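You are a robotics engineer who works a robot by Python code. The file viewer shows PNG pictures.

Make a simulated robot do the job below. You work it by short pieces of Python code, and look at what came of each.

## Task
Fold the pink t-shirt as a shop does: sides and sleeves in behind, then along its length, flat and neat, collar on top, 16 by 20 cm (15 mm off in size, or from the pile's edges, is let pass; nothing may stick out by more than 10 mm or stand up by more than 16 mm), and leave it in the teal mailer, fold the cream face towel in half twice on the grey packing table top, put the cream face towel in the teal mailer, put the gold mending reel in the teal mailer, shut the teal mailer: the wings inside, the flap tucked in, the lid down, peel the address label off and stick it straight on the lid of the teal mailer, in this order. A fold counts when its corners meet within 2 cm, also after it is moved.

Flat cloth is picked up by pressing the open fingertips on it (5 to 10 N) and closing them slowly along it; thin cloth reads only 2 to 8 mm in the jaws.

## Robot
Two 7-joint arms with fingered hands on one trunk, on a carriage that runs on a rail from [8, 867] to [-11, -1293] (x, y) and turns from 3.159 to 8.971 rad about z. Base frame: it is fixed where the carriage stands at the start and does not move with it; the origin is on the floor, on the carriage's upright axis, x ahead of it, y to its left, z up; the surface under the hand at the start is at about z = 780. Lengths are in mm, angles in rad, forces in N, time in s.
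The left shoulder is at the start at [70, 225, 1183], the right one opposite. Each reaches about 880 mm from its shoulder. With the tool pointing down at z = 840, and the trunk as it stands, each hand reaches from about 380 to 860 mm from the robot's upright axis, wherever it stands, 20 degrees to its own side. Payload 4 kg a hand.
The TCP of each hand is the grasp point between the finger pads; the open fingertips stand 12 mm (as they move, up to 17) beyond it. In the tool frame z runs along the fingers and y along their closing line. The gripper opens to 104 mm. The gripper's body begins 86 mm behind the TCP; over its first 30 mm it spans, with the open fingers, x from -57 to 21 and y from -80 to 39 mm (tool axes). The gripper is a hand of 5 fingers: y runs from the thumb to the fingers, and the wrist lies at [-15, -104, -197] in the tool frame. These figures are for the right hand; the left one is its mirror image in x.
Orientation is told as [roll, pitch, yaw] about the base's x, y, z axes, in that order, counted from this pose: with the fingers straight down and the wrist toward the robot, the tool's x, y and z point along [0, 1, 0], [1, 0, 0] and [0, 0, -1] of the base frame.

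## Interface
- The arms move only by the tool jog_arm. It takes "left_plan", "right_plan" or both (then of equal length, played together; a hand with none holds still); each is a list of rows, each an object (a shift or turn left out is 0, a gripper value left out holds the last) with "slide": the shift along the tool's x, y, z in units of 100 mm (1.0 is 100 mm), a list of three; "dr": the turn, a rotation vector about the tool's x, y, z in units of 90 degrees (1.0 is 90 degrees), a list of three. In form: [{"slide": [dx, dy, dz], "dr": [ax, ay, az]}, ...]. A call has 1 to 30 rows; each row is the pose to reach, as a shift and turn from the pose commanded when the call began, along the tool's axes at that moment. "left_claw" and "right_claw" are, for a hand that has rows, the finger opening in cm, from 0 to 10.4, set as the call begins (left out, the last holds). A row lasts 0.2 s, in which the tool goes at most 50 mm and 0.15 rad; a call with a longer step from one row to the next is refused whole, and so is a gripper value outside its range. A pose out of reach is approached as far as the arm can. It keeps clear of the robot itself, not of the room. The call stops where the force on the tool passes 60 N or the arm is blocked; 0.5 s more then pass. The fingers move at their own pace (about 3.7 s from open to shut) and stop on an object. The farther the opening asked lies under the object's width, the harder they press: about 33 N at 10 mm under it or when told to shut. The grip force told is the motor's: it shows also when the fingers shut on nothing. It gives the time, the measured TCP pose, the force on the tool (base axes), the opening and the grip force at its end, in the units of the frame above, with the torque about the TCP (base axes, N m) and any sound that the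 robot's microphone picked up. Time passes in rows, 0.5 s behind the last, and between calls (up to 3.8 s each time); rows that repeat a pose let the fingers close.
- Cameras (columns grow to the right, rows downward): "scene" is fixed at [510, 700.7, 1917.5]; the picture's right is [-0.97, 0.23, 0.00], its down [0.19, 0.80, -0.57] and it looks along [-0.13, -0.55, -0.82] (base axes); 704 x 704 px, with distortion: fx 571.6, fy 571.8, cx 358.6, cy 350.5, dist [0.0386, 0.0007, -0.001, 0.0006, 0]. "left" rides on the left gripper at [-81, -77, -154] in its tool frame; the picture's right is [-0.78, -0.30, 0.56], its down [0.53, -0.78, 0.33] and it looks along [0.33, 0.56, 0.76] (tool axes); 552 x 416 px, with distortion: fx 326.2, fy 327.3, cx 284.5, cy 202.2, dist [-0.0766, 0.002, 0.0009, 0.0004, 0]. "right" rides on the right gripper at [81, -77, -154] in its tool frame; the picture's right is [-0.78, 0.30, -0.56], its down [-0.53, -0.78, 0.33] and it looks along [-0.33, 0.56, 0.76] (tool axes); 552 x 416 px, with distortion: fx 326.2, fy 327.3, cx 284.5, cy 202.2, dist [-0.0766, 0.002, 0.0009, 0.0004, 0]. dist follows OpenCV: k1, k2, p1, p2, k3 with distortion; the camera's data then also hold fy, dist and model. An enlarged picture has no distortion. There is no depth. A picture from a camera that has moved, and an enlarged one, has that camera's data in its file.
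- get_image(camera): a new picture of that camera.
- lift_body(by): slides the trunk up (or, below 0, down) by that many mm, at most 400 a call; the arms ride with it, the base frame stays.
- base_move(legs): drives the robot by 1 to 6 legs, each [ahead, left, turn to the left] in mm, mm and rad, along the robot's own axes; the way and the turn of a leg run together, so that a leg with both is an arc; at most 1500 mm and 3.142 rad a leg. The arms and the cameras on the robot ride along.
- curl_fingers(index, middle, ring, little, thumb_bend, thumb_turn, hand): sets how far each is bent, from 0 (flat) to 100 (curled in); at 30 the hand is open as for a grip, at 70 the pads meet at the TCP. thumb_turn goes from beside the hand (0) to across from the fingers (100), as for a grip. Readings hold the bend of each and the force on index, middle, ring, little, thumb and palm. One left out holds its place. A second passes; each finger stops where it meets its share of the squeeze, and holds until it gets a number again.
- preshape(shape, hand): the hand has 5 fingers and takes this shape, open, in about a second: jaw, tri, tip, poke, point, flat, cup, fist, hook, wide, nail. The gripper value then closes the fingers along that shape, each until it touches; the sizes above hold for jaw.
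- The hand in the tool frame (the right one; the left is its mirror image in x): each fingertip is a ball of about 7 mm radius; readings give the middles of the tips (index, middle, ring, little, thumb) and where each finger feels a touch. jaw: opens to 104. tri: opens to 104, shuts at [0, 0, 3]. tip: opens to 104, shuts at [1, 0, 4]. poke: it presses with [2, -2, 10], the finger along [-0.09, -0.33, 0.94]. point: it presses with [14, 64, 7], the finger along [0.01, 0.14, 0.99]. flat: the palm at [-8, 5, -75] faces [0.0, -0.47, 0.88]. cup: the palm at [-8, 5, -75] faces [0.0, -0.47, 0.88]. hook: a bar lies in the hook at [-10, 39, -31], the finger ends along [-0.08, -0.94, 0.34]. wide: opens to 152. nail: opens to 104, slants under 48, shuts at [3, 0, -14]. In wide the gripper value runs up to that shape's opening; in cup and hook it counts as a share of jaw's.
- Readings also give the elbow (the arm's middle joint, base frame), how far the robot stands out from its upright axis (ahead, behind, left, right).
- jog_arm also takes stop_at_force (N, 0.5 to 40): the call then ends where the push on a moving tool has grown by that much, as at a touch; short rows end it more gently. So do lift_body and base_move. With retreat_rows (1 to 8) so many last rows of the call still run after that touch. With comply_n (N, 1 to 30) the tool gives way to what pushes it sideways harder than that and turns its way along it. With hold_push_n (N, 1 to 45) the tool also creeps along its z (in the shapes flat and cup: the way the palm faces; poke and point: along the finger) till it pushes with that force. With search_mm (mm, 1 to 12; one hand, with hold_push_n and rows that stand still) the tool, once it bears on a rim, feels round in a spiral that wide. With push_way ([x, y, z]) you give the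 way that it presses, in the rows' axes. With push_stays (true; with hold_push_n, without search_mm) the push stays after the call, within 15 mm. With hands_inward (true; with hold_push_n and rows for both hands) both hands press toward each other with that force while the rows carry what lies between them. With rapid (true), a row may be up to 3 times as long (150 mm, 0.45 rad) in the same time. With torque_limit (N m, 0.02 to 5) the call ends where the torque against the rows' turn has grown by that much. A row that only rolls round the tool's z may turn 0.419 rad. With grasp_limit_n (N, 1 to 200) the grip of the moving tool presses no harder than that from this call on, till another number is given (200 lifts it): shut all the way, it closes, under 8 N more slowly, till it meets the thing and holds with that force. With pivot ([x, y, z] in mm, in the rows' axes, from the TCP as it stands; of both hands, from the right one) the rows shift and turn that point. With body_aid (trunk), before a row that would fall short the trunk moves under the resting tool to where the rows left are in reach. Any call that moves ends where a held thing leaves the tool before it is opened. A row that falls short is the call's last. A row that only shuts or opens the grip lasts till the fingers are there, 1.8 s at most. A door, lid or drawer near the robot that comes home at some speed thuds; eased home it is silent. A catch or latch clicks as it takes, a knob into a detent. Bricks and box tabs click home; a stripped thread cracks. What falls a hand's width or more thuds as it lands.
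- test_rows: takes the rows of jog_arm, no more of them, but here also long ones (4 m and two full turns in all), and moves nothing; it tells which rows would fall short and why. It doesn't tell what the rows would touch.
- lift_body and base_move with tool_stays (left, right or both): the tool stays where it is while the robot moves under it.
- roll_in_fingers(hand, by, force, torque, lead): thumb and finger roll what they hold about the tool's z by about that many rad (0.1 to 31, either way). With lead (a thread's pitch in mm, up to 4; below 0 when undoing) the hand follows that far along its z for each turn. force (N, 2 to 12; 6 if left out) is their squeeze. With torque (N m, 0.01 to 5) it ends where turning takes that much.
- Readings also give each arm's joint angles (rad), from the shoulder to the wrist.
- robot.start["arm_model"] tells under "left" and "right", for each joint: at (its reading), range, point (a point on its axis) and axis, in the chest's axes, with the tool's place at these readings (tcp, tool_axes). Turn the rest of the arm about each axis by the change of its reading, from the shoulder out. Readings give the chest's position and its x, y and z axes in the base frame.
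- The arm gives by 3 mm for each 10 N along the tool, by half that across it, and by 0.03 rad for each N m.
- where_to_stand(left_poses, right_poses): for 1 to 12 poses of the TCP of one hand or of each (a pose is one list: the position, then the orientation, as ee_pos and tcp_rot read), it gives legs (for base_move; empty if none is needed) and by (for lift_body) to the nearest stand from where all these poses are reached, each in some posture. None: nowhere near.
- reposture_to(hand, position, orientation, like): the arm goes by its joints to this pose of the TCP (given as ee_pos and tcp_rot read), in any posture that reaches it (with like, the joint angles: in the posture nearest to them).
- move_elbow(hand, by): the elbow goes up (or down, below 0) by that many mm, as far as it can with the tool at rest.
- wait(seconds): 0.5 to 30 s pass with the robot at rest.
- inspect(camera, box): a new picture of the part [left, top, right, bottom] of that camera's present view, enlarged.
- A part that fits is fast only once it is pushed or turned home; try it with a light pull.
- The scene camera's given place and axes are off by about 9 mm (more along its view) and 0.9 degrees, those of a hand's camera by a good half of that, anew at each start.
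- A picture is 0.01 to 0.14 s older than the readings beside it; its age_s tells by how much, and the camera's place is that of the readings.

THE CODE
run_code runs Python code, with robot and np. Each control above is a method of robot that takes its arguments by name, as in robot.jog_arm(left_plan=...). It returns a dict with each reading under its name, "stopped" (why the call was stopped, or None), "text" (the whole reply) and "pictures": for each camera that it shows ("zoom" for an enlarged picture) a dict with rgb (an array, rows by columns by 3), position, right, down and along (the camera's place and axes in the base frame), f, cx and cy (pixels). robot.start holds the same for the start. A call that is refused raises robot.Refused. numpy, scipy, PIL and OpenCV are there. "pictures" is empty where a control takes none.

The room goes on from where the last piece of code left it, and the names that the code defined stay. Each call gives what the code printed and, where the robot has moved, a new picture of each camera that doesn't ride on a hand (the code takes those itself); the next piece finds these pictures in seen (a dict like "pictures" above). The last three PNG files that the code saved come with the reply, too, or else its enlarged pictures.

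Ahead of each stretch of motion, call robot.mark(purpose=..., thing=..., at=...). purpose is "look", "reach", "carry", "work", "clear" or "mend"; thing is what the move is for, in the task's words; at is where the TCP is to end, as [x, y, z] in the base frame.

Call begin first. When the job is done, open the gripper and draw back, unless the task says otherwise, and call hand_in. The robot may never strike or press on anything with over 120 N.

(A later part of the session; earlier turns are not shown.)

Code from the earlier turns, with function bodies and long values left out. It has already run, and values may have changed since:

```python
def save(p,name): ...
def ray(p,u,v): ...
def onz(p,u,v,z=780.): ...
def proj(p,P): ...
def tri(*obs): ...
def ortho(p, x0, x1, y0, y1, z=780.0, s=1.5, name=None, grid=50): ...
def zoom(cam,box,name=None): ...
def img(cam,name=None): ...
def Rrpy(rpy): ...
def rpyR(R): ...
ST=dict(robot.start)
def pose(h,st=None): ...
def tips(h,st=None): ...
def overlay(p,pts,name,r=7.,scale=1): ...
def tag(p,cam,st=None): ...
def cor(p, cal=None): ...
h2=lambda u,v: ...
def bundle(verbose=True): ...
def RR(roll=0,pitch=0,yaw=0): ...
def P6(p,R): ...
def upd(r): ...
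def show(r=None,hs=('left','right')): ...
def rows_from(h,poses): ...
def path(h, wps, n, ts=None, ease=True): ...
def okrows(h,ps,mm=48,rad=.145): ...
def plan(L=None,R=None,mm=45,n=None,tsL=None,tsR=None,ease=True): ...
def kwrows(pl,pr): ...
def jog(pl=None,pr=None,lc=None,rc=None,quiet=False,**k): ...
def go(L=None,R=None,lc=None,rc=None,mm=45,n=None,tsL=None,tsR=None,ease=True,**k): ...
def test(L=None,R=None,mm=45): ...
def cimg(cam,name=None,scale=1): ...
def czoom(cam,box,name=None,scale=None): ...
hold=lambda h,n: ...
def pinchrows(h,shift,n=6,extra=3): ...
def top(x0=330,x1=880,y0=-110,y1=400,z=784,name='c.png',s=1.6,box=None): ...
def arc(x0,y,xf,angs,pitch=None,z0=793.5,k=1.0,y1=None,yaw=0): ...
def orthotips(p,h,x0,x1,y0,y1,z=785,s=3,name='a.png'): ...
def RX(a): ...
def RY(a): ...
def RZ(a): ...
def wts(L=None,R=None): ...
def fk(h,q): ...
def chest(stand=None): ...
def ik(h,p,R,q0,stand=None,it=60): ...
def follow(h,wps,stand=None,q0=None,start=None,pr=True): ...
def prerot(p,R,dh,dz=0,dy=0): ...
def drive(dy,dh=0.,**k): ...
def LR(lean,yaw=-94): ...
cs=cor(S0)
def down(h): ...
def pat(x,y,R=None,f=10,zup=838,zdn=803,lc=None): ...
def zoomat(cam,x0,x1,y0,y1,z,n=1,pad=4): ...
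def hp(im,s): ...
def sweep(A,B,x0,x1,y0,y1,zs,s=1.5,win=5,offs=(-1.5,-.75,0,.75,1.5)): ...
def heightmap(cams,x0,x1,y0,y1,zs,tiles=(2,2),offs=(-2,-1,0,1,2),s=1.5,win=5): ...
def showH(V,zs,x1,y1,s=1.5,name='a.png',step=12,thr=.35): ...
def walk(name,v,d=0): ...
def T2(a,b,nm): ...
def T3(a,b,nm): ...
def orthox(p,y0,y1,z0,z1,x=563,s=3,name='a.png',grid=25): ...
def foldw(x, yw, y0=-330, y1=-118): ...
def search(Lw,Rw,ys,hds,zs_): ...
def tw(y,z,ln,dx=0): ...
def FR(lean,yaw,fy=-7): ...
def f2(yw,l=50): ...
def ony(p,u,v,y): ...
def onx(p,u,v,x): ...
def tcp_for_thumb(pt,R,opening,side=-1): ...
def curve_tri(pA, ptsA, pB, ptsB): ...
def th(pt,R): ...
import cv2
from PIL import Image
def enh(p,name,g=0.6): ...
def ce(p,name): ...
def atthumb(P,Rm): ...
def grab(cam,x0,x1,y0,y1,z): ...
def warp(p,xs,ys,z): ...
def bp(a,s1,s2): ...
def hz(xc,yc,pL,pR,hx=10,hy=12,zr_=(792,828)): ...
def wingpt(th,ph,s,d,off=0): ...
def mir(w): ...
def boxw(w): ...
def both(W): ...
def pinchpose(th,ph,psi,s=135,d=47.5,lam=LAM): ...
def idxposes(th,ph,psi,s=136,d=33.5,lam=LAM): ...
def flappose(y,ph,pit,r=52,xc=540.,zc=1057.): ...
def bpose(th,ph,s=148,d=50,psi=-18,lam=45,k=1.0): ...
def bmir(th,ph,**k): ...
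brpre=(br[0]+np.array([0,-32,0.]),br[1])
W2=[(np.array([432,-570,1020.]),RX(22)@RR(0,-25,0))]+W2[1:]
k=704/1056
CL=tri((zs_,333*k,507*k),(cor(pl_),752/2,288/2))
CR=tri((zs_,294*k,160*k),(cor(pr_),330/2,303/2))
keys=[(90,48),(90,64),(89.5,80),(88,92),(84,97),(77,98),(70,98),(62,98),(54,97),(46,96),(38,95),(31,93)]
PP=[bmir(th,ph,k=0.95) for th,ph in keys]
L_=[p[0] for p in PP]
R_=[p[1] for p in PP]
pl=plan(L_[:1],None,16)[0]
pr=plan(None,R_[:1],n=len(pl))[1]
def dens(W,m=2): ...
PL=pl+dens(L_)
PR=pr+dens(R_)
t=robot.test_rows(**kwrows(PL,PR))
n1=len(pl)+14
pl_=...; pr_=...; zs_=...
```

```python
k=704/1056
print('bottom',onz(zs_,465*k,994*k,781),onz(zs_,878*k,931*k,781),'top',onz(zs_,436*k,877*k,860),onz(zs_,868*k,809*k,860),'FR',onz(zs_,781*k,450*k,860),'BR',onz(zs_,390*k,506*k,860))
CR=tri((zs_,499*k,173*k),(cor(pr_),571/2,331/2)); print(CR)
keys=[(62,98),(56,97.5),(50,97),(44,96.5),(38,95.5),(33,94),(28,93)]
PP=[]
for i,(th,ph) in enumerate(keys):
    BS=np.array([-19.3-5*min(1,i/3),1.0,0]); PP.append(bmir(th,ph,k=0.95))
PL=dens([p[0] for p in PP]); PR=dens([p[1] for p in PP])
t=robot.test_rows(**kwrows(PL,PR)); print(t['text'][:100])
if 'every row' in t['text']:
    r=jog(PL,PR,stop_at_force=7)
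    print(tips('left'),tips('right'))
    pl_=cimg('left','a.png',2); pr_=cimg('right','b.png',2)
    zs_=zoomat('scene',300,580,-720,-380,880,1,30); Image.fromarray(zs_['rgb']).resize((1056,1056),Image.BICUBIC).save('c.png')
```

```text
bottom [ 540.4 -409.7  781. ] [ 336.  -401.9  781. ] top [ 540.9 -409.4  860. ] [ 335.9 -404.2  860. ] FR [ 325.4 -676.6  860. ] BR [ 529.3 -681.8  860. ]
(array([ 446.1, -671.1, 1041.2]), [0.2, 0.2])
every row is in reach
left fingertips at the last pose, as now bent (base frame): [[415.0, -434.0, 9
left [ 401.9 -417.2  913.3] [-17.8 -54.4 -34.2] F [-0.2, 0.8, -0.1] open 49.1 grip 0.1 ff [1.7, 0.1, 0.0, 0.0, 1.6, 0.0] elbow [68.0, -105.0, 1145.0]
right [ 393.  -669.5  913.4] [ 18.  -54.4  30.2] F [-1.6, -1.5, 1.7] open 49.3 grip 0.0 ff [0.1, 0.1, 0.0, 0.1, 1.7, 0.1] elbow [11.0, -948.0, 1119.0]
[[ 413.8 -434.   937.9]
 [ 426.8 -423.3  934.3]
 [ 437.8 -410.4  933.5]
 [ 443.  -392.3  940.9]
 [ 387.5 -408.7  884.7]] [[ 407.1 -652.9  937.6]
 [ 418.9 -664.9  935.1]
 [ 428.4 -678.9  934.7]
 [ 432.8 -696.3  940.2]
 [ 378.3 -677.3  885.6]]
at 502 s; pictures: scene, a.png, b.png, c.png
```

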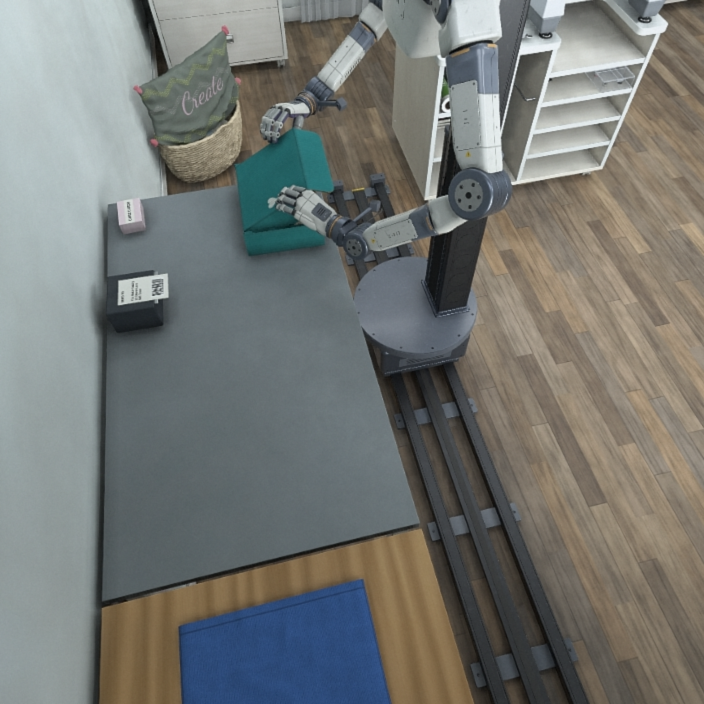

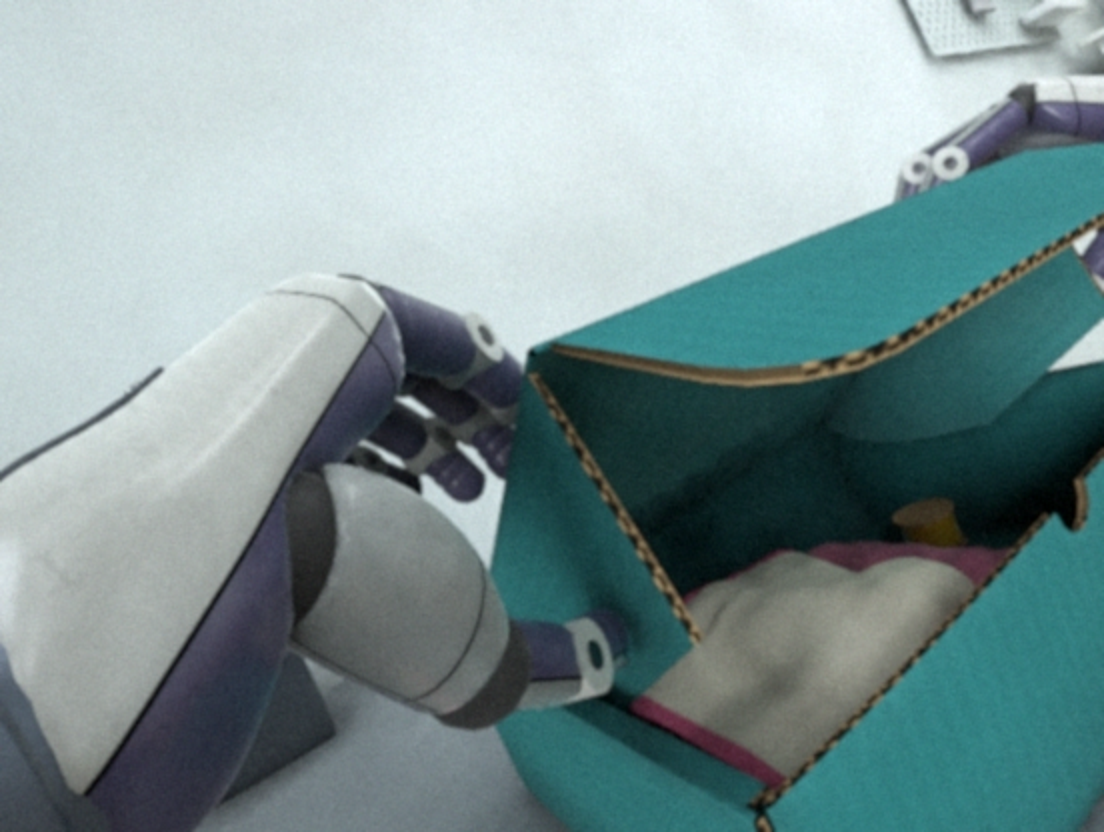

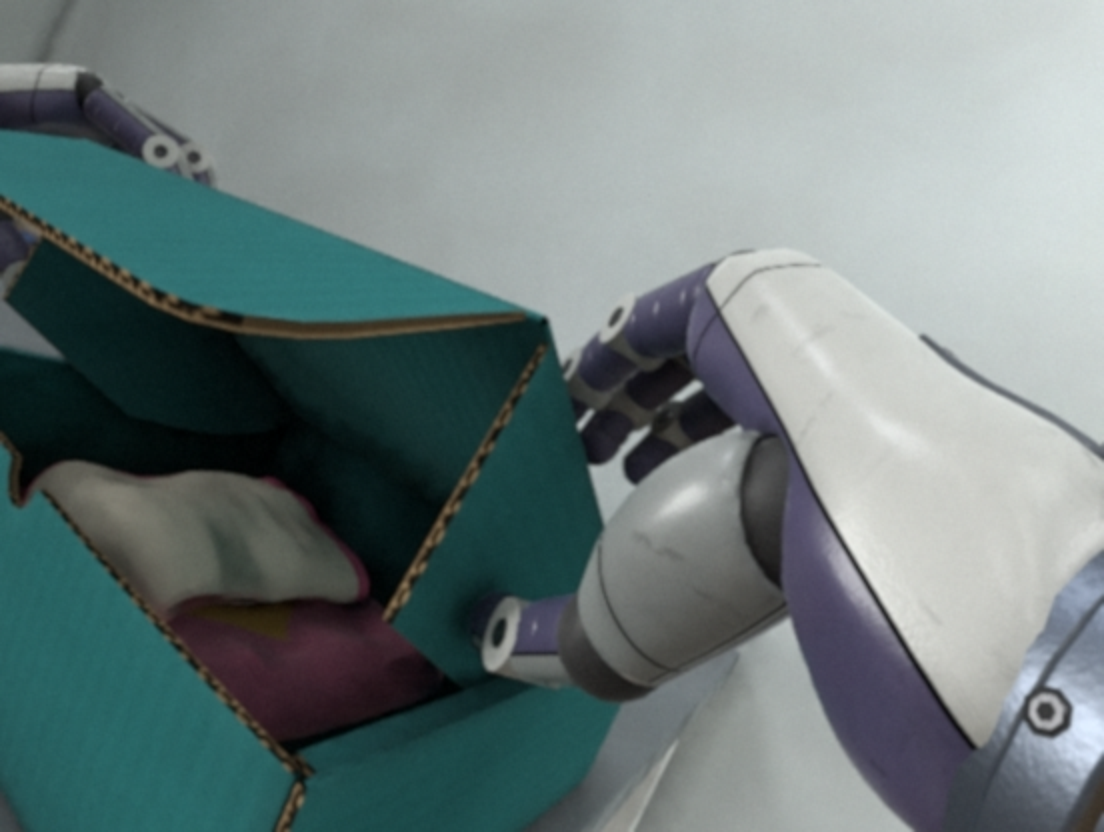

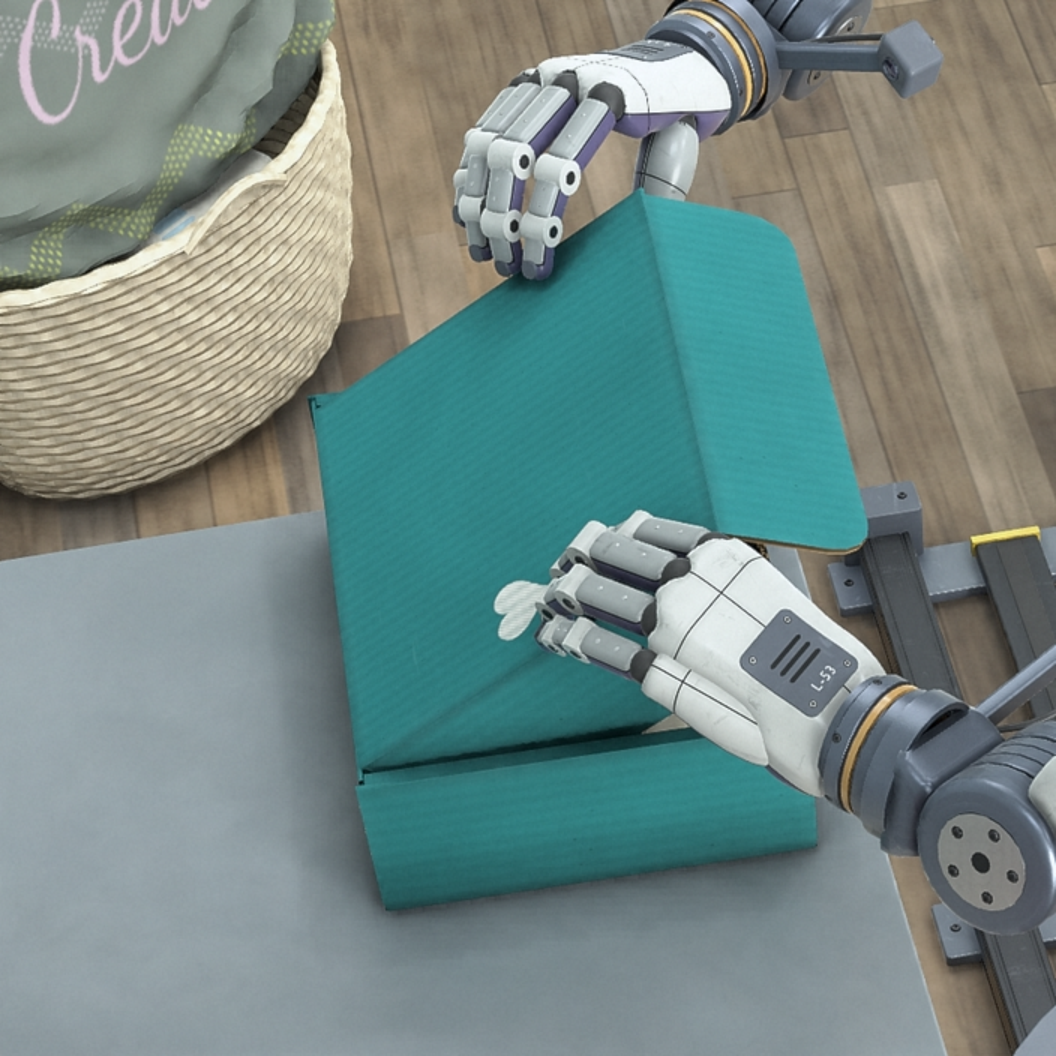

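```python
k=704/1056
BLb=onz(zs_,386*k,909*k,781); FLb=onz(zs_,817*k,847*k,781); BLt=onz(zs_,357*k,788*k,860); BRt=onz(zs_,311*k,398*k,860)
print(BLb,FLb,BLt,BRt)
CR=tri((zs_,641*k,189*k),(cor(pr_),545/2,320/2)); print('crease R',CR)
print('front wall corners',onz(cor(pr_),303/2,778/2,860),onz(cor(pl_),757/2,808/2,860))
nl=tri((cor(pl_),1052/2,512/2),(cor(pr_),14/2,450/2)); nr=tri((cor(pl_),1078/2,478/2),(cor(pr_),42/2,490/2)); print('notch',nl,nr)
print('flap edge',ony(zs_,795*k,255*k,-640),ony(zs_,864*k,520*k,-445))
def ray(p,u,v):
    a=onz(p,u,v,900.); return a
# edge line from the two hand cameras: planes through the straight edge
def plane(p,uv1,uv2):
    o=np.array(p['position']); a=onx(p,*uv1,300.)-o; b=onx(p,*uv2,300.)-o; n=np.cross(a,b); return n/np.linalg.norm(n),o
n1,o1=plane(zs_,(800*k,272*k),(860*k,500*k)); n2,o2=plane(cor(pr_),(10/2,207/2),(130/2,283/2))
for y in (-620,-470):
    A_=np.array([[n1[0],n1[2]],[n2[0],n2[2]]]); b_=np.array([n1@o1-n1[1]*y,n2@o2-n2[1]*y]); print(y,np.linalg.solve(A_,b_))
```

```text
[ 537.9 -409.7  781. ] [ 333.1 -399.4  781. ] [ 538.1 -408.9  860. ] [ 525.  -684.4  860. ]
crease R (array([ 352. , -667.2,  960. ]), [0.3, 0.3])
front wall corners [ 321.3 -676.9  860. ] [ 336.1 -400.5  860. ]
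notch (array([ 328.9, -524.2,  860. ]), [0.1, 0.1]) (array([ 329.3, -547.8,  858.6]), [1.1, 1.1])
flap edge [ 284.7 -640.   930.5] [ 293.7 -445.   931.5]
Traceback (most recent call last):
  File "code2", line 15, in onz
    o,d=ray(p,u,v); return o+d*(z-o[2])/d[2]
        ~~~^^^^^^^
  File "code231", line 9, in ray
    a=onz(p,u,v,900.); return a
  File "code2", line 15, in onz
    o,d=ray(p,u,v); return o+d*(z-o[2])/d[2]
        ~~~^^^^^^^
  File "code231", line 9, in ray
    a=onz(p,u,v,900.); return a
RecursionError: maximum recursion depth exceeded
at 502 s; pictures: none, as the robot has not moved
```

```python
def ray(p,u,v):
    fx=p['f']; fy=p.get('fy',fx); dist=p.get('dist')
    if dist is not None and np.any(np.array(dist)!=0):
        Kc=np.array([[fx,0,p['cx']],[0,fy,p['cy']],[0,0,1.]])
        x,y=cv2.undistortPoints(np.array([[[u,v]]],float),Kc,np.array(dist,float))[0,0]
    else: x,y=(u-p['cx'])/fx,(v-p['cy'])/fy
    d=x*np.array(p['right'])+y*np.array(p['down'])+np.array(p['along'])
    return np.array(p['position'],float),d/np.linalg.norm(d)
for p,uv in [(cor(pr_),(50,350)),(cor(pl_),(500,60)),(zs_,(100,600))]:
    print(uv,proj(p,onx(p,*uv,330.) if p is not zs_ else onz(p,*uv,800.))[0])
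print(tri((zs_,641*k,189*k),(cor(pr_),545/2,320/2)))
def plane(p,uv1,uv2):
    o,a=ray(p,*uv1); _,b=ray(p,*uv2); n=np.cross(a,b); return n/np.linalg.norm(n),o
n1,o1=plane(zs_,(800*k,272*k),(860*k,500*k)); n2,o2=plane(cor(pr_),(10/2,207/2),(130/2,283/2))
for y in (-620,-470):
    A_=np.array([[n1[0],n1[2]],[n2[0],n2[2]]]); b_=np.array([n1@o1-n1[1]*y,n2@o2-n2[1]*y]); print(y,np.linalg.solve(A_,b_))
```

```text
(50, 350) [[ 50. 350.]]
(500, 60) [[500.  60.]]
(100, 600) [[100.  599.9]]
(array([ 352. , -667.2,  960. ]), [0.3, 0.3])
-620 [285.9 934.3]
-470 [292.5 934.3]
at 502 s; pictures: none, as the robot has not moved
```

```python
HC=np.array([530.,-546.6,860.]); BY=-2.8
def lidw(th,s,d,v=0.):
    t=np.radians(th); u=s*np.cos(t)+d*np.sin(t); z=s*np.sin(t)-d*np.cos(t)
    return HC+RZ(BY)@np.array([-u,v,z])
TR=np.array([-0.3,-37.7,2.8])
def tuck(th,ph,pit,r=52,off=8.3,yaw=25):
    p=np.radians(ph); P=lidw(th,198.5+r*np.cos(p)+off*np.sin(p), r*np.sin(p)-off*np.cos(p))
    Rm=RZ(yaw)@RR(0,-pit,0); return (P-Rm@TR,Rm)
from scipy.spatial.transform import Rotation as Ro, Slerp
p0,Ra=pose('right'); T0=tuck(30,51,15,r=55,off=14)
sl=Slerp([0,1],Ro.from_matrix([Ra,T0[1]]))
def th_at(P,t_): Rm=sl(t_).as_matrix(); return (np.array(P,float)-Rm@TR,Rm)
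WR=[(p0+np.array([-2,-24,10.]),Ra),th_at([368,-708,935],0.15),th_at([345,-690,985],0.45),th_at([310,-570,978],0.9),T0]
pL,RL=pose('left'); WL=[(pL+np.array([0.3,5,0.]),RL)]
pr=plan(None,WR,26)[1]; pl=plan(WL,None,n=3)[0]; pl=pl+[pl[-1]]*(len(pr)-3)
t=robot.test_rows(**kwrows(pl,pr)); print(len(pr),t['text'][:500])
_=follow('right',WR+[tuck(28,80,26),tuck(26,107,36),tuck(17.5,103,44)])
```

```text
18 every row is in reach
left fingertips at the last pose, as now bent (base frame): [[415.0, -429.0, 937.0], [427.0, -418.0, 934.0], [439.0, -405.0, 932.0], [444.0, -387.0, 940.0], [388.0, -404.0, 884.0]]
right fingertips at the last pose, as now bent (base frame): [[361.0, -501.0, 969.0], [368.0, -516.0, 969.0], [375.0, -532.0, 973.0], [380.0, -545.0, 985.0], [307.0, -533.0, 953.0]]
right [ 391.  -693.5  923.4] err 0.0 q [-0.27, 0.63, -0.49, 1.53, -0.1, 0.69, 0.65] elb [   6. -965. 1130.] wr [ 248. -864.  945.]
right [ 388.  -696.8  965. ] err 0.0 q [-0.36, 0.73, -0.44, 1.8, -0.08, 0.41, 0.67] elb [ -11. -994. 1157.] wr [ 240. -858. 1011.]
right [ 370.  -676.1 1009.7] err 50.8 q [-0.44, 0.8, -0.43, 2.11, -0.08, -0.11, 0.67] elb [  -23. -1011.  1178.] wr [ 221. -824. 1085.]
right [ 341.1 -554.5  992.8] err 115.3 q [-0.27, 0.38, -0.77, 2.11, -0.32, -0.9, 0.5] elb [  -8. -885. 1093.] wr [ 206. -647. 1100.]
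right [ 334.2 -520.1  965.1] err 10.9 q [-0.22, 0.25, -0.87, 2.11, -0.44, -0.98, 0.54] elb [   3. -844. 1079.] wr [ 203. -597. 1124.]
right [ 345.9 -522.1  936.4] err 0.0 q [-0.31, 0.27, -0.81, 1.98, -0.7, -0.61, 0.75] elb [ -25. -850. 1087.] wr [ 189. -612. 1068.]
right [ 361.5 -524.6  921.4] err 0.0 q [-0.44, 0.14, -0.61, 1.84, -1.1, -0.23, 1.0] elb [ -65. -809. 1093.] wr [ 186. -623. 1020.]
right [ 351.3 -525.8  896.7] err 0.0 q [-0.61, -0.27, -0.17, 1.66, -1.12, 0.41, 0.67] elb [-107. -678. 1128.] wr [ 165. -629.  966.]
at 502 s; pictures: scene
```

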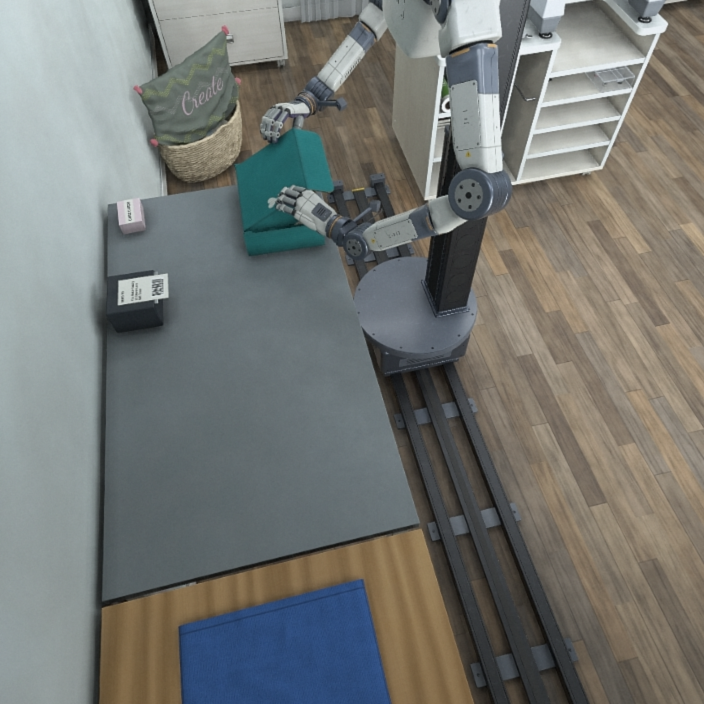

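```python
cs=cor(seen['scene']); print('shelf foot',onz(cs,432,200,0),onz(cs,600,170,0))
for yaw in (25,40):
    T0=tuck(30,51,29,r=55,off=14,yaw=yaw)
    sl=Slerp([0,1],Ro.from_matrix([Ra,T0[1]]))
    WR=[(p0+np.array([-2,-24,10.]),Ra),th_at([366,-706,935],0.1),th_at([335,-682,968],0.25),th_at([306,-600,966],0.6),T0]
    print(yaw); _=follow('right',WR+[tuck(28,80,33,yaw=yaw),tuck(26,107,38,yaw=yaw),tuck(17.5,103,43,yaw=yaw)])
```

```text
Traceback (most recent call last):
  File "code234", line 1, in <module>
    cs=cor(seen['scene']); print('shelf foot',onz(cs,432,200,0),onz(cs,600,170,0))
  File "code7", line 13, in cor
    c=(cal or CAL)[p['cam']]
                   ~^^^^^^^
KeyError: 'cam'
at 502 s; pictures: none, as the robot has not moved
```

```python
cs=cor(cimg('scene')); print('shelf foot',onz(cs,432,200,0),onz(cs,600,170,0))
for yaw in (25,40):
    T0=tuck(30,51,29,r=55,off=14,yaw=yaw)
    sl=Slerp([0,1],Ro.from_matrix([Ra,T0[1]]))
    WR=[(p0+np.array([-2,-24,10.]),Ra),th_at([366,-706,935],0.1),th_at([335,-682,968],0.25),th_at([306,-600,966],0.6),T0]
    print(yaw); _=follow('right',WR+[tuck(28,80,33,yaw=yaw),tuck(26,107,38,yaw=yaw),tuck(17.5,103,43,yaw=yaw)])
```

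```text
shelf foot [ -351.4 -1324.     -0. ] [-1228.  -1319.6    -0. ]
25
right [ 391.  -693.5  923.4] err 0.0 q [-0.27, 0.63, -0.49, 1.53, -0.1, 0.69, 0.65] elb [   6. -965. 1130.] wr [ 248. -864.  945.]
right [ 384.5 -695.8  966.3] err 0.0 q [-0.37, 0.7, -0.43, 1.76, -0.07, 0.5, 0.65] elb [ -14. -987. 1153.] wr [ 237. -861.  999.]
right [ 355.3 -670.8  997.9] err 0.0 q [-0.51, 0.69, -0.38, 2.01, -0.09, 0.27, 0.58] elb [ -50. -985. 1165.] wr [ 202. -826. 1047.]
right [ 330.3 -587.1  991.9] err 32.2 q [-0.56, 0.42, -0.5, 2.11, -0.26, -0.14, 0.41] elb [ -87. -903. 1130.] wr [ 167. -718. 1065.]
right [ 330.5 -521.8  973.3] err 0.0 q [-0.54, 0.1, -0.63, 2.1, -0.54, -0.47, 0.34] elb [ -97. -795. 1107.] wr [ 167. -614. 1095.]
right [ 343.6 -523.2  940.2] err 0.0 q [-0.54, 0.06, -0.55, 1.95, -0.62, -0.25, 0.42] elb [ -95. -785. 1106.] wr [ 173. -619. 1049.]
right [ 360.7 -525.   922.4] err 0.0 q [-0.53, -0.0, -0.46, 1.82, -0.67, -0.04, 0.44] elb [ -92. -764. 1104.] wr [ 182. -625. 1013.]
right [ 351.7 -525.6  896.3] err 0.0 q [-0.57, -0.11, -0.33, 1.67, -0.68, 0.24, 0.36] elb [-102. -730. 1112.] wr [ 167. -628.  969.]
40
right [ 391.  -693.5  923.4] err 0.0 q [-0.27, 0.63, -0.49, 1.53, -0.1, 0.69, 0.65] elb [   6. -965. 1130.] wr [ 248. -864.  945.]
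right [ 384.1 -695.2  966.4] err 0.0 q [-0.35, 0.72, -0.44, 1.75, -0.08, 0.52, 0.66] elb [  -9. -991. 1155.] wr [ 241. -864.  999.]
right [ 354.2 -669.3  998. ] err 0.0 q [-0.47, 0.75, -0.42, 1.99, -0.1, 0.31, 0.61] elb [ -34. -999. 1171.] wr [ 211. -834. 1046.]
right [ 327.6 -583.2  992.1] err 19.8 q [-0.42, 0.6, -0.62, 2.11, -0.22, -0.11, 0.5] elb [ -38. -956. 1137.] wr [ 187. -738. 1069.]
right [ 326.  -514.9  973.3] err 2.8 q [-0.27, 0.41, -0.82, 2.11, -0.31, -0.51, 0.41] elb [  -9. -896. 1097.] wr [ 193. -647. 1094.]
right [ 339.3 -516.6  940.2] err 0.0 q [-0.3, 0.38, -0.76, 1.96, -0.37, -0.29, 0.45] elb [ -16. -886. 1095.] wr [ 200. -653. 1049.]
right [ 356.7 -518.9  922.4] err 0.0 q [-0.31, 0.33, -0.69, 1.83, -0.41, -0.09, 0.47] elb [ -20. -870. 1091.] wr [ 210. -661. 1013.]
right [ 348.  -520.   896.3] err 0.0 q [-0.38, 0.23, -0.58, 1.69, -0.46, 0.17, 0.42] elb [ -44. -842. 1091.] wr [ 196. -667.  969.]
at 502 s; pictures: none, as the robot has not moved
```

```python
YAWT=40
T0=tuck(30,51,29,r=55,off=14,yaw=YAWT)
sl=Slerp([0,1],Ro.from_matrix([Ra,T0[1]]))
WR=[(p0+np.array([-2,-24,10.]),Ra),th_at([366,-706,935],0.1),th_at([335,-682,968],0.22),th_at([306,-575,964],0.55),T0]
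pr=plan(None,WR,26)[1]; pl=plan(WL,None,n=3)[0]; pl=pl+[pl[-1]]*(len(pr)-3)
t=robot.test_rows(**kwrows(pl,pr)); print(len(pr),t['text'][:100])
if 'every row' in t['text']:
    robot.mark(purpose='reach',thing='teal mailer flap',at=[float(v) for v in T0[0]])
    r=jog(pl,pr,rc=60)
    print(tips('left'),tips('right'),ST['chest position'])
    pl_=cimg('left','a.png',2); pr_=cimg('right','b.png',2)
    zs_=zoomat('scene',300,580,-720,-380,880,1,30); Image.fromarray(zs_['rgb']).resize((1056,1056),Image.BICUBIC).save('c.png')
```

```text
18 every row is in reach
left fingertips at the last pose, as now bent (base frame): [[415.0, -429.0, 9
left [ 402.5 -411.9  912.7] [-18.  -54.4 -34. ] F [-1.0, 0.9, -0.3] open 49.1 grip 0.1 ff [0.6, 0.1, 0.0, 0.0, 1.5, 0.0] elbow [68.0, -104.0, 1147.0]
right [ 326.3 -514.4  972.5] [  0.  -29.   40.1] F [-0.4, 0.0, 0.7] open 60.4 grip 0.1 ff [0.1, 0.0, 0.0, 0.0, 0.0, 0.0] elbow [-11.0, -894.0, 1097.0]
[[ 414.4 -428.7  937.3]
 [ 427.4 -418.   933.7]
 [ 438.4 -405.   932.9]
 [ 443.6 -386.9  940.2]
 [ 388.5 -403.7  884.8]] [[ 348.3 -488.4  986.9]
 [ 358.8 -500.9  987.7]
 [ 369.1 -515.6  990.4]
 [ 375.4 -527.  1001.9]
 [ 302.2 -535.3  951.1]] [-4.7, -548.1, 1406.8]
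at 506 s; pictures: scene, a.png, b.png, c.png
```

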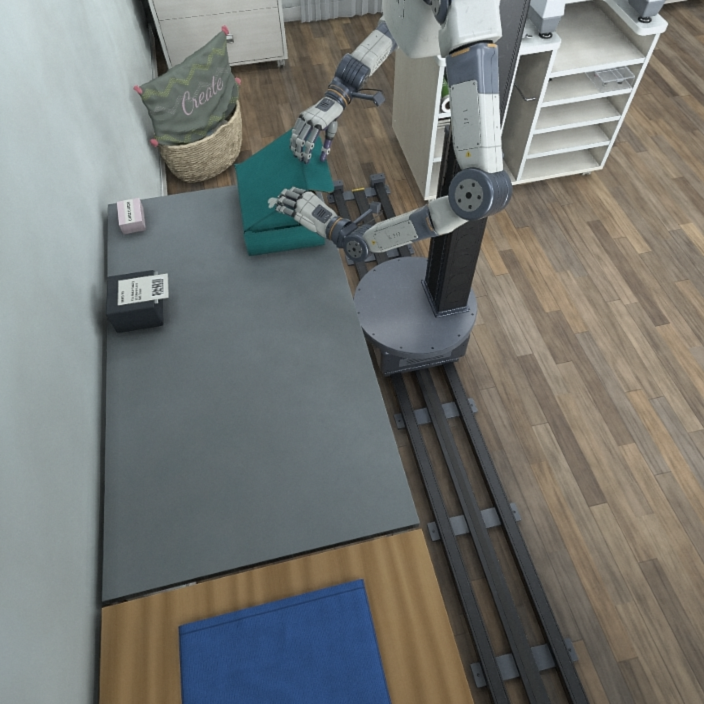

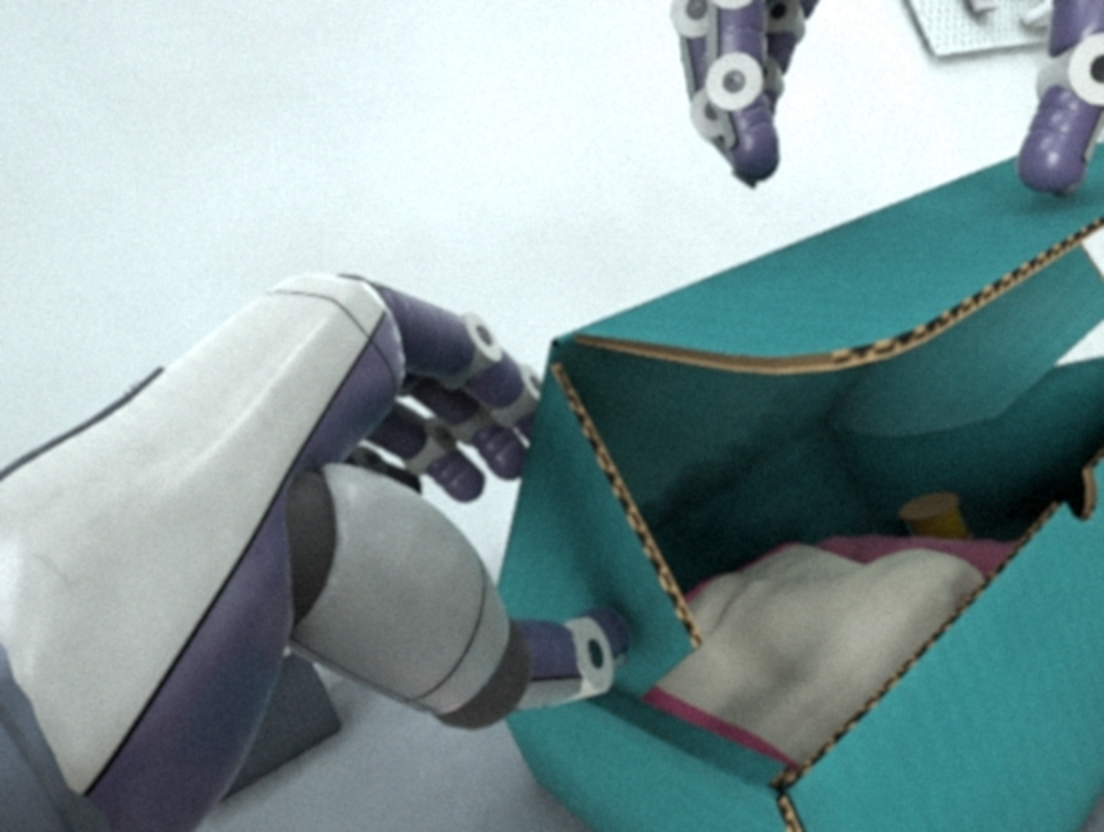

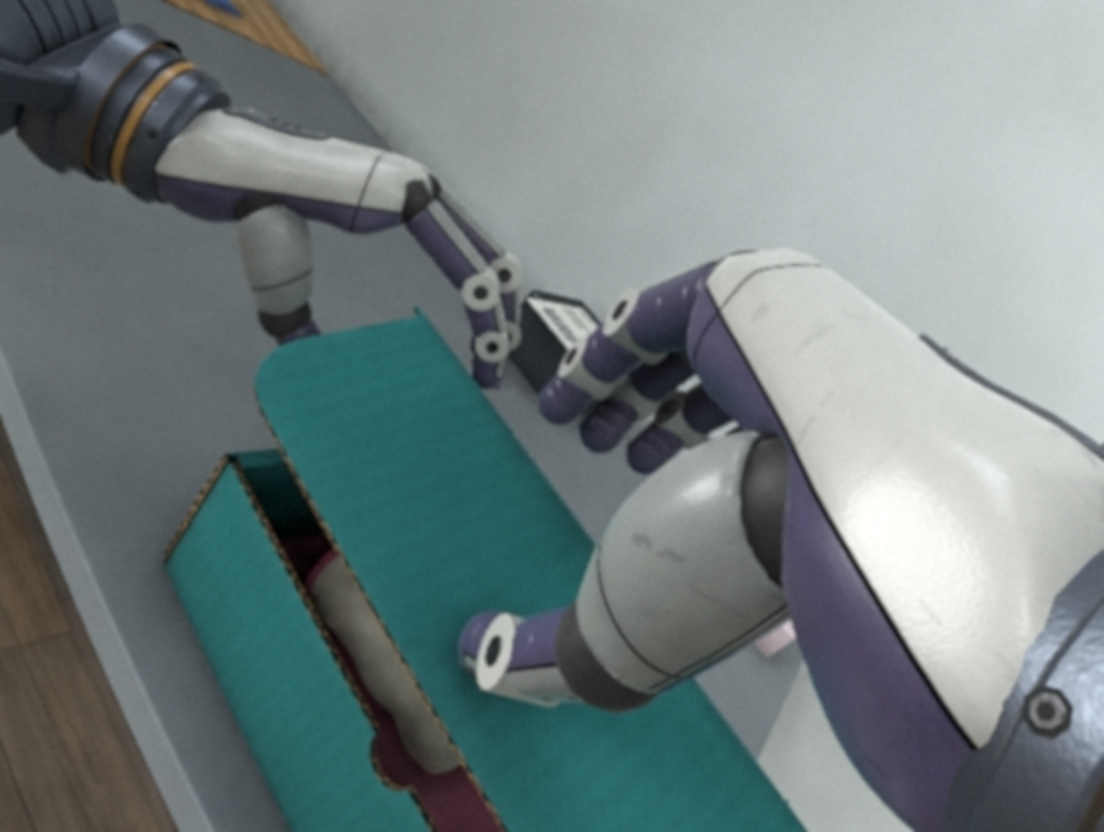

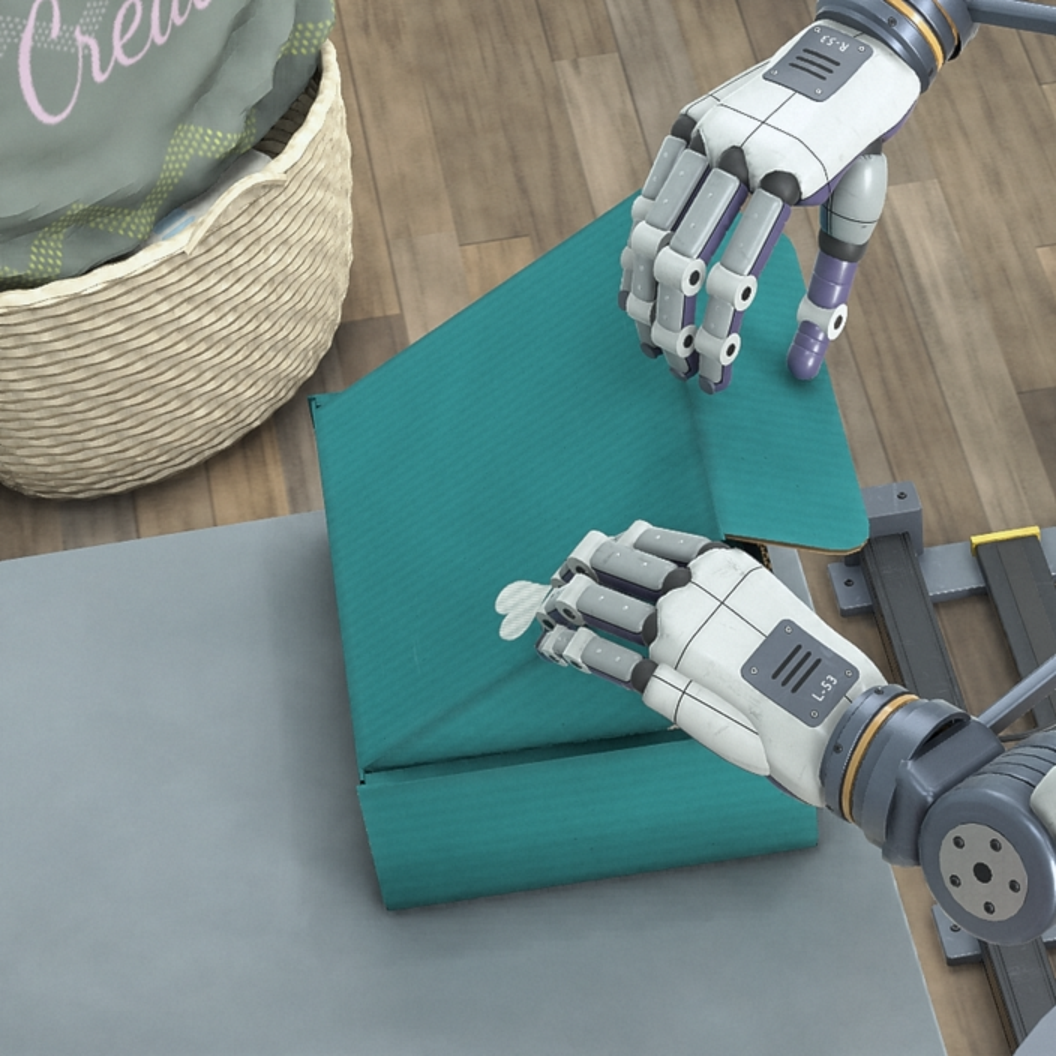

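```python
Wt=[tuck(29.8+t_*0.8,51+t_*55,29+t_*9,r=55-3*t_,yaw=YAWT) for t_ in np.linspace(0,1,11)]
t=robot.test_rows(**kwrows(None,Wt)); print(t['text'][:60])
robot.mark(purpose='work',thing='teal mailer flap',at=[float(v) for v in Wt[-1][0]])
r=jog(None,Wt,stop_at_force=9)
show(r,['left']); print(tips('right'))
pl_=cimg('left','a.png',2); pr_=cimg('right','b.png',2)
zs_=zoomat('scene',300,580,-720,-380,880,1,30); Image.fromarray(zs_['rgb']).resize((1056,1056),Image.BICUBIC).save('c.png')
```

```text
every row is in reach
right fingertips at the last pose, as 
right [ 358.8 -519.6  938.8] [  0.1 -37.9  39.9] F [-2.4, -0.2, 2.3] open 59.3 grip 0.0 ff [0.0, 0.1, 0.0, 0.0, 2.1, 0.0] elbow [-16.0, -878.0, 1093.0]
left [ 402.4 -412.3  912.8] [-18.  -54.4 -34. ] F [-0.3, 0.2, -1.1] open 49.4 grip 0.2 ff [0.3, 0.0, 0.1, 0.2, 0.3, 0.0] elbow [68.0, -104.0, 1147.0]
[[ 378.9 -495.4  958.2]
 [ 389.2 -508.   958.9]
 [ 399.2 -523.   961.4]
 [ 404.1 -535.6  972.4]
 [ 337.3 -538.4  912.2]]
at 509 s; pictures: scene, a.png, b.png, c.png
```

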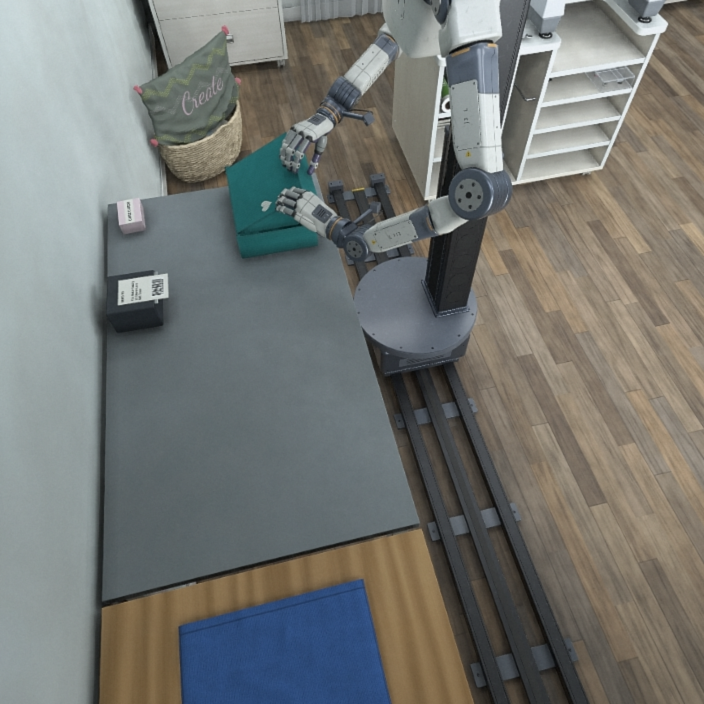

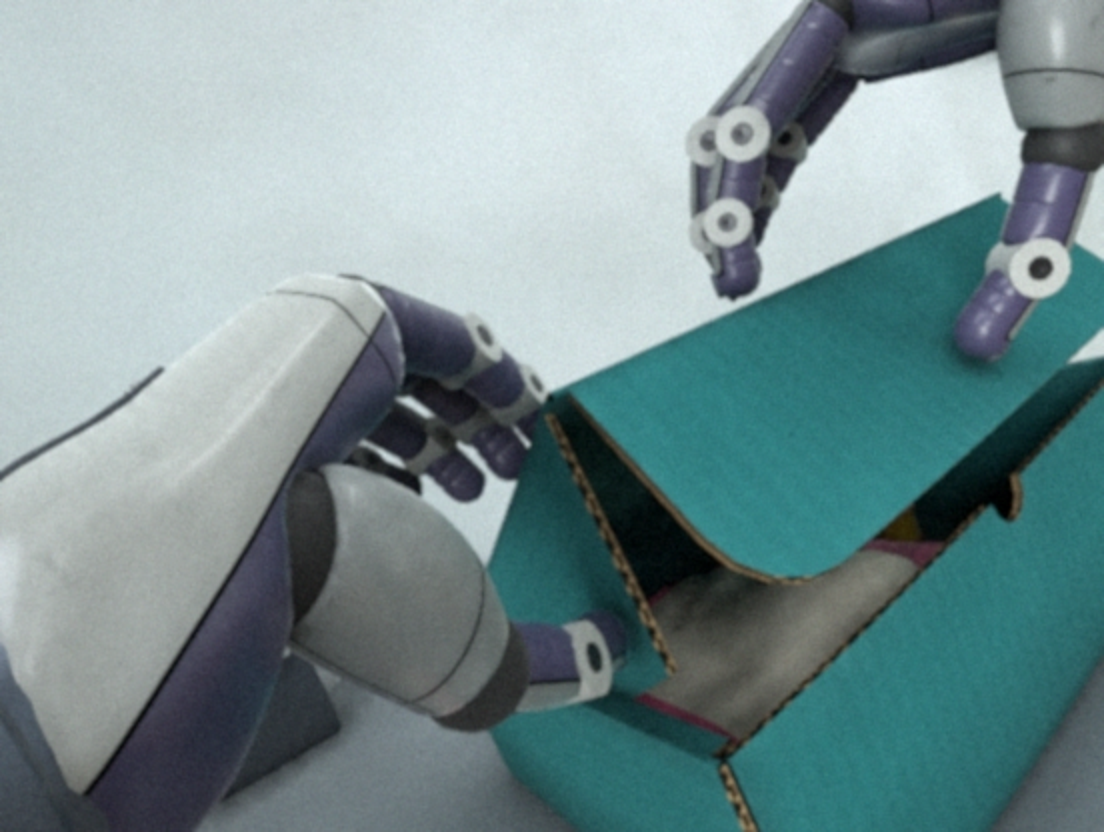

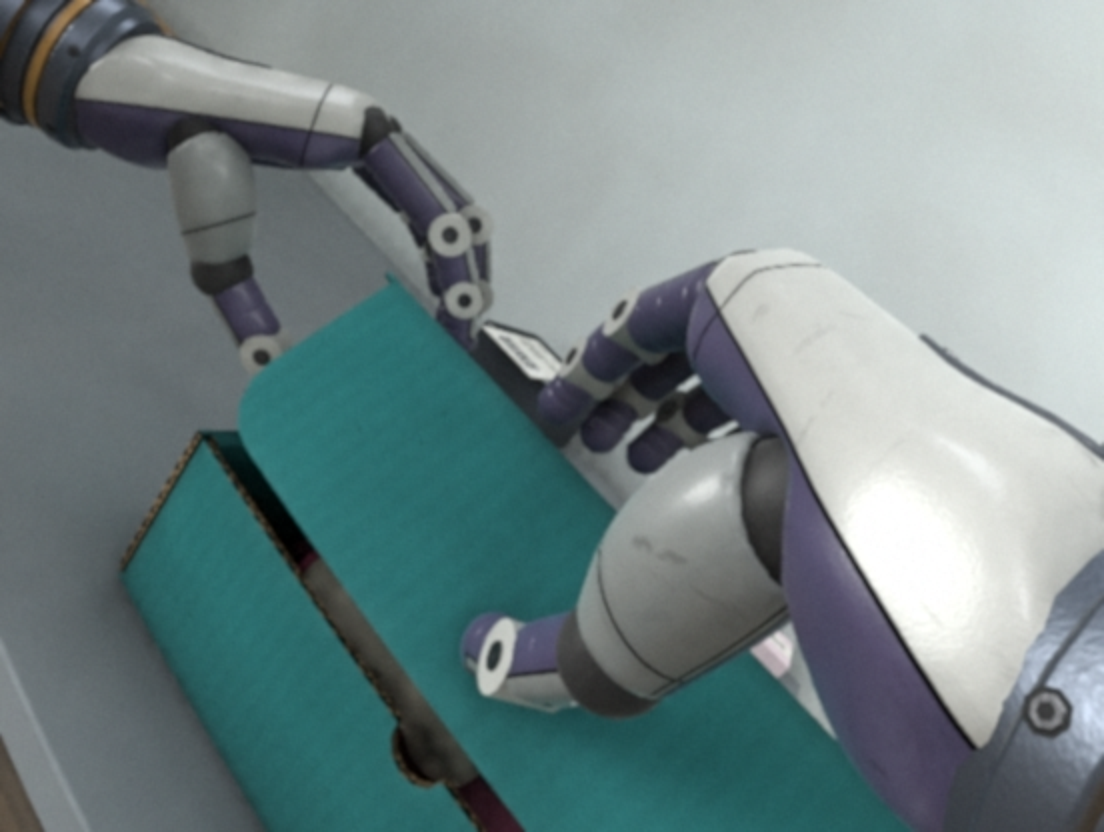

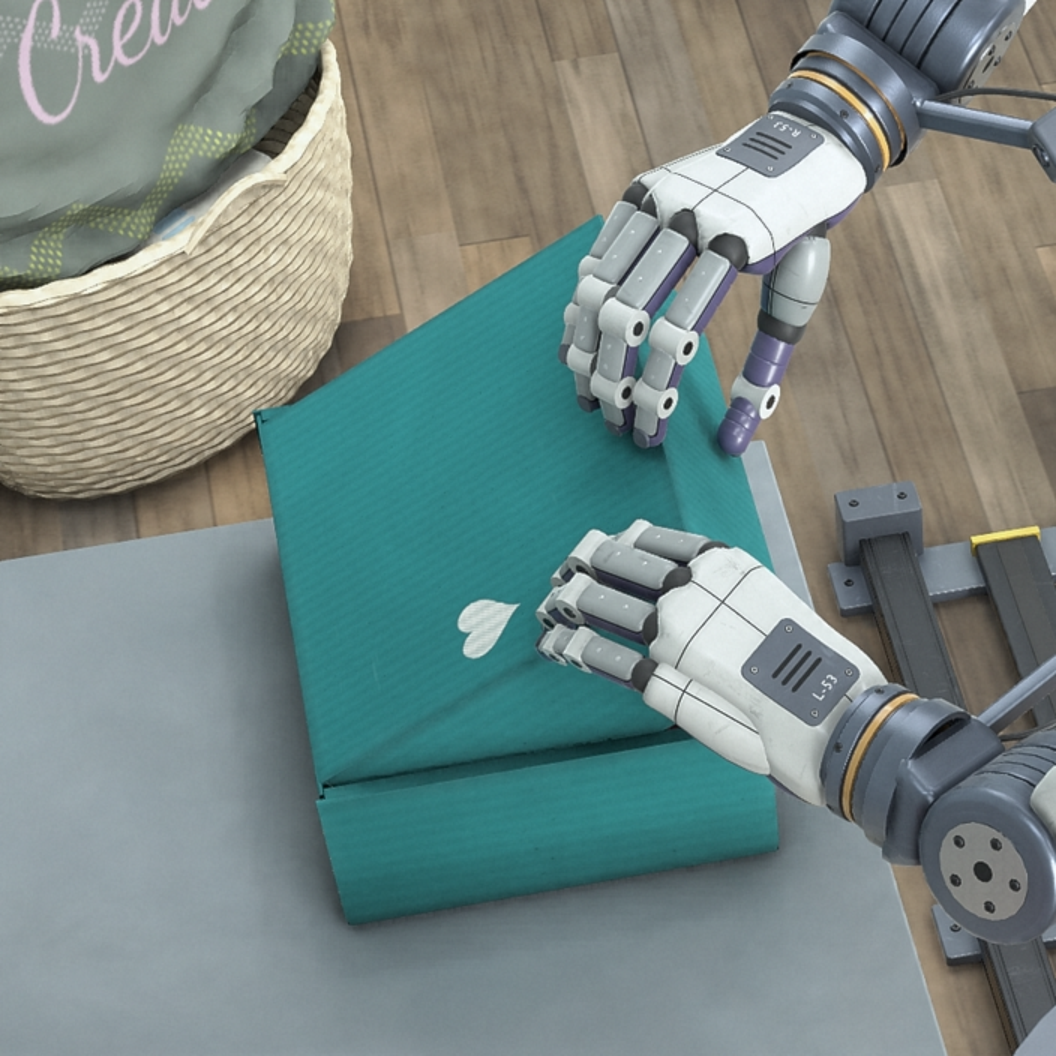

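```python
k=704/1056
BLb=onz(zs_,348*k,923*k,781); FLb=onz(zs_,778*k,849*k,781); BLt=onz(zs_,317*k,802*k,860); BRt=onz(zs_,254*k,413*k,860)
print(BLb,FLb,BLt,BRt)
BY=float(np.degrees(np.arctan2(-(BLt[0]-BRt[0]),BLt[1]-BRt[1]))); print(BY,np.degrees(np.arctan2(BLb[1]-FLb[1],BLb[0]-FLb[0])))
bm=(BLt+BRt)/2; print(bm)
print('crease R',tri((zs_,599*k,214*k),(cor(pl_),998/2,194/2)),'crease L',tri((cor(pr_),390/2,275/2),(cor(pl_),550/2,397/2)))
Rb=RZ(-82)@RR(0,0,0)@np.eye(3); Rb=RY(8)@RR(0,0,-85)
pL,RL=pose('left'); sl=Slerp([0,1],Ro.from_matrix([RL,Rb]))
WL=[(pL+np.array([2,26,12.]),RL),(np.array([460,-372,955.]),sl(0.3).as_matrix()),(np.array([570,-430,930.]),sl(0.85).as_matrix()),(np.array([bm[0]+26,-532,885.]),Rb),(np.array([bm[0]+22,-540,838.]),Rb)]
t=test(WL,None)
```

```text
[ 556.4 -405.1  781. ] [ 351.4 -402.7  781. ] [ 556.7 -404.5  860. ] [ 553.7 -679.9  860. ]
-0.6068921516310427 -0.68731714312849
[ 555.2 -542.2  860. ]
crease R (array([ 374. , -668.5,  947.9]), [1.3, 1.3]) crease L (array([ 377.5, -413.5,  947.2]), [0.1, 0.1])
16 left hand would fall short: row 16 (row 16: the arm is stretched; short by 16.0 mm and 0.0 rad; the last pose is in reach with the trunk moved by -150.0 mm; with body_aid the robot looks for a place from which the rows are in reach)
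left fingertips at the last pose, as now bent (base frame): [[574.0, -572.0, 835.0], [591.0, -570.0, 833.0], [608.0, -568.0, 834.0], [624.0, -570.0, 846.0], [574.0, -507.0, 836.0]]
at 509 s; pictures: scene
```

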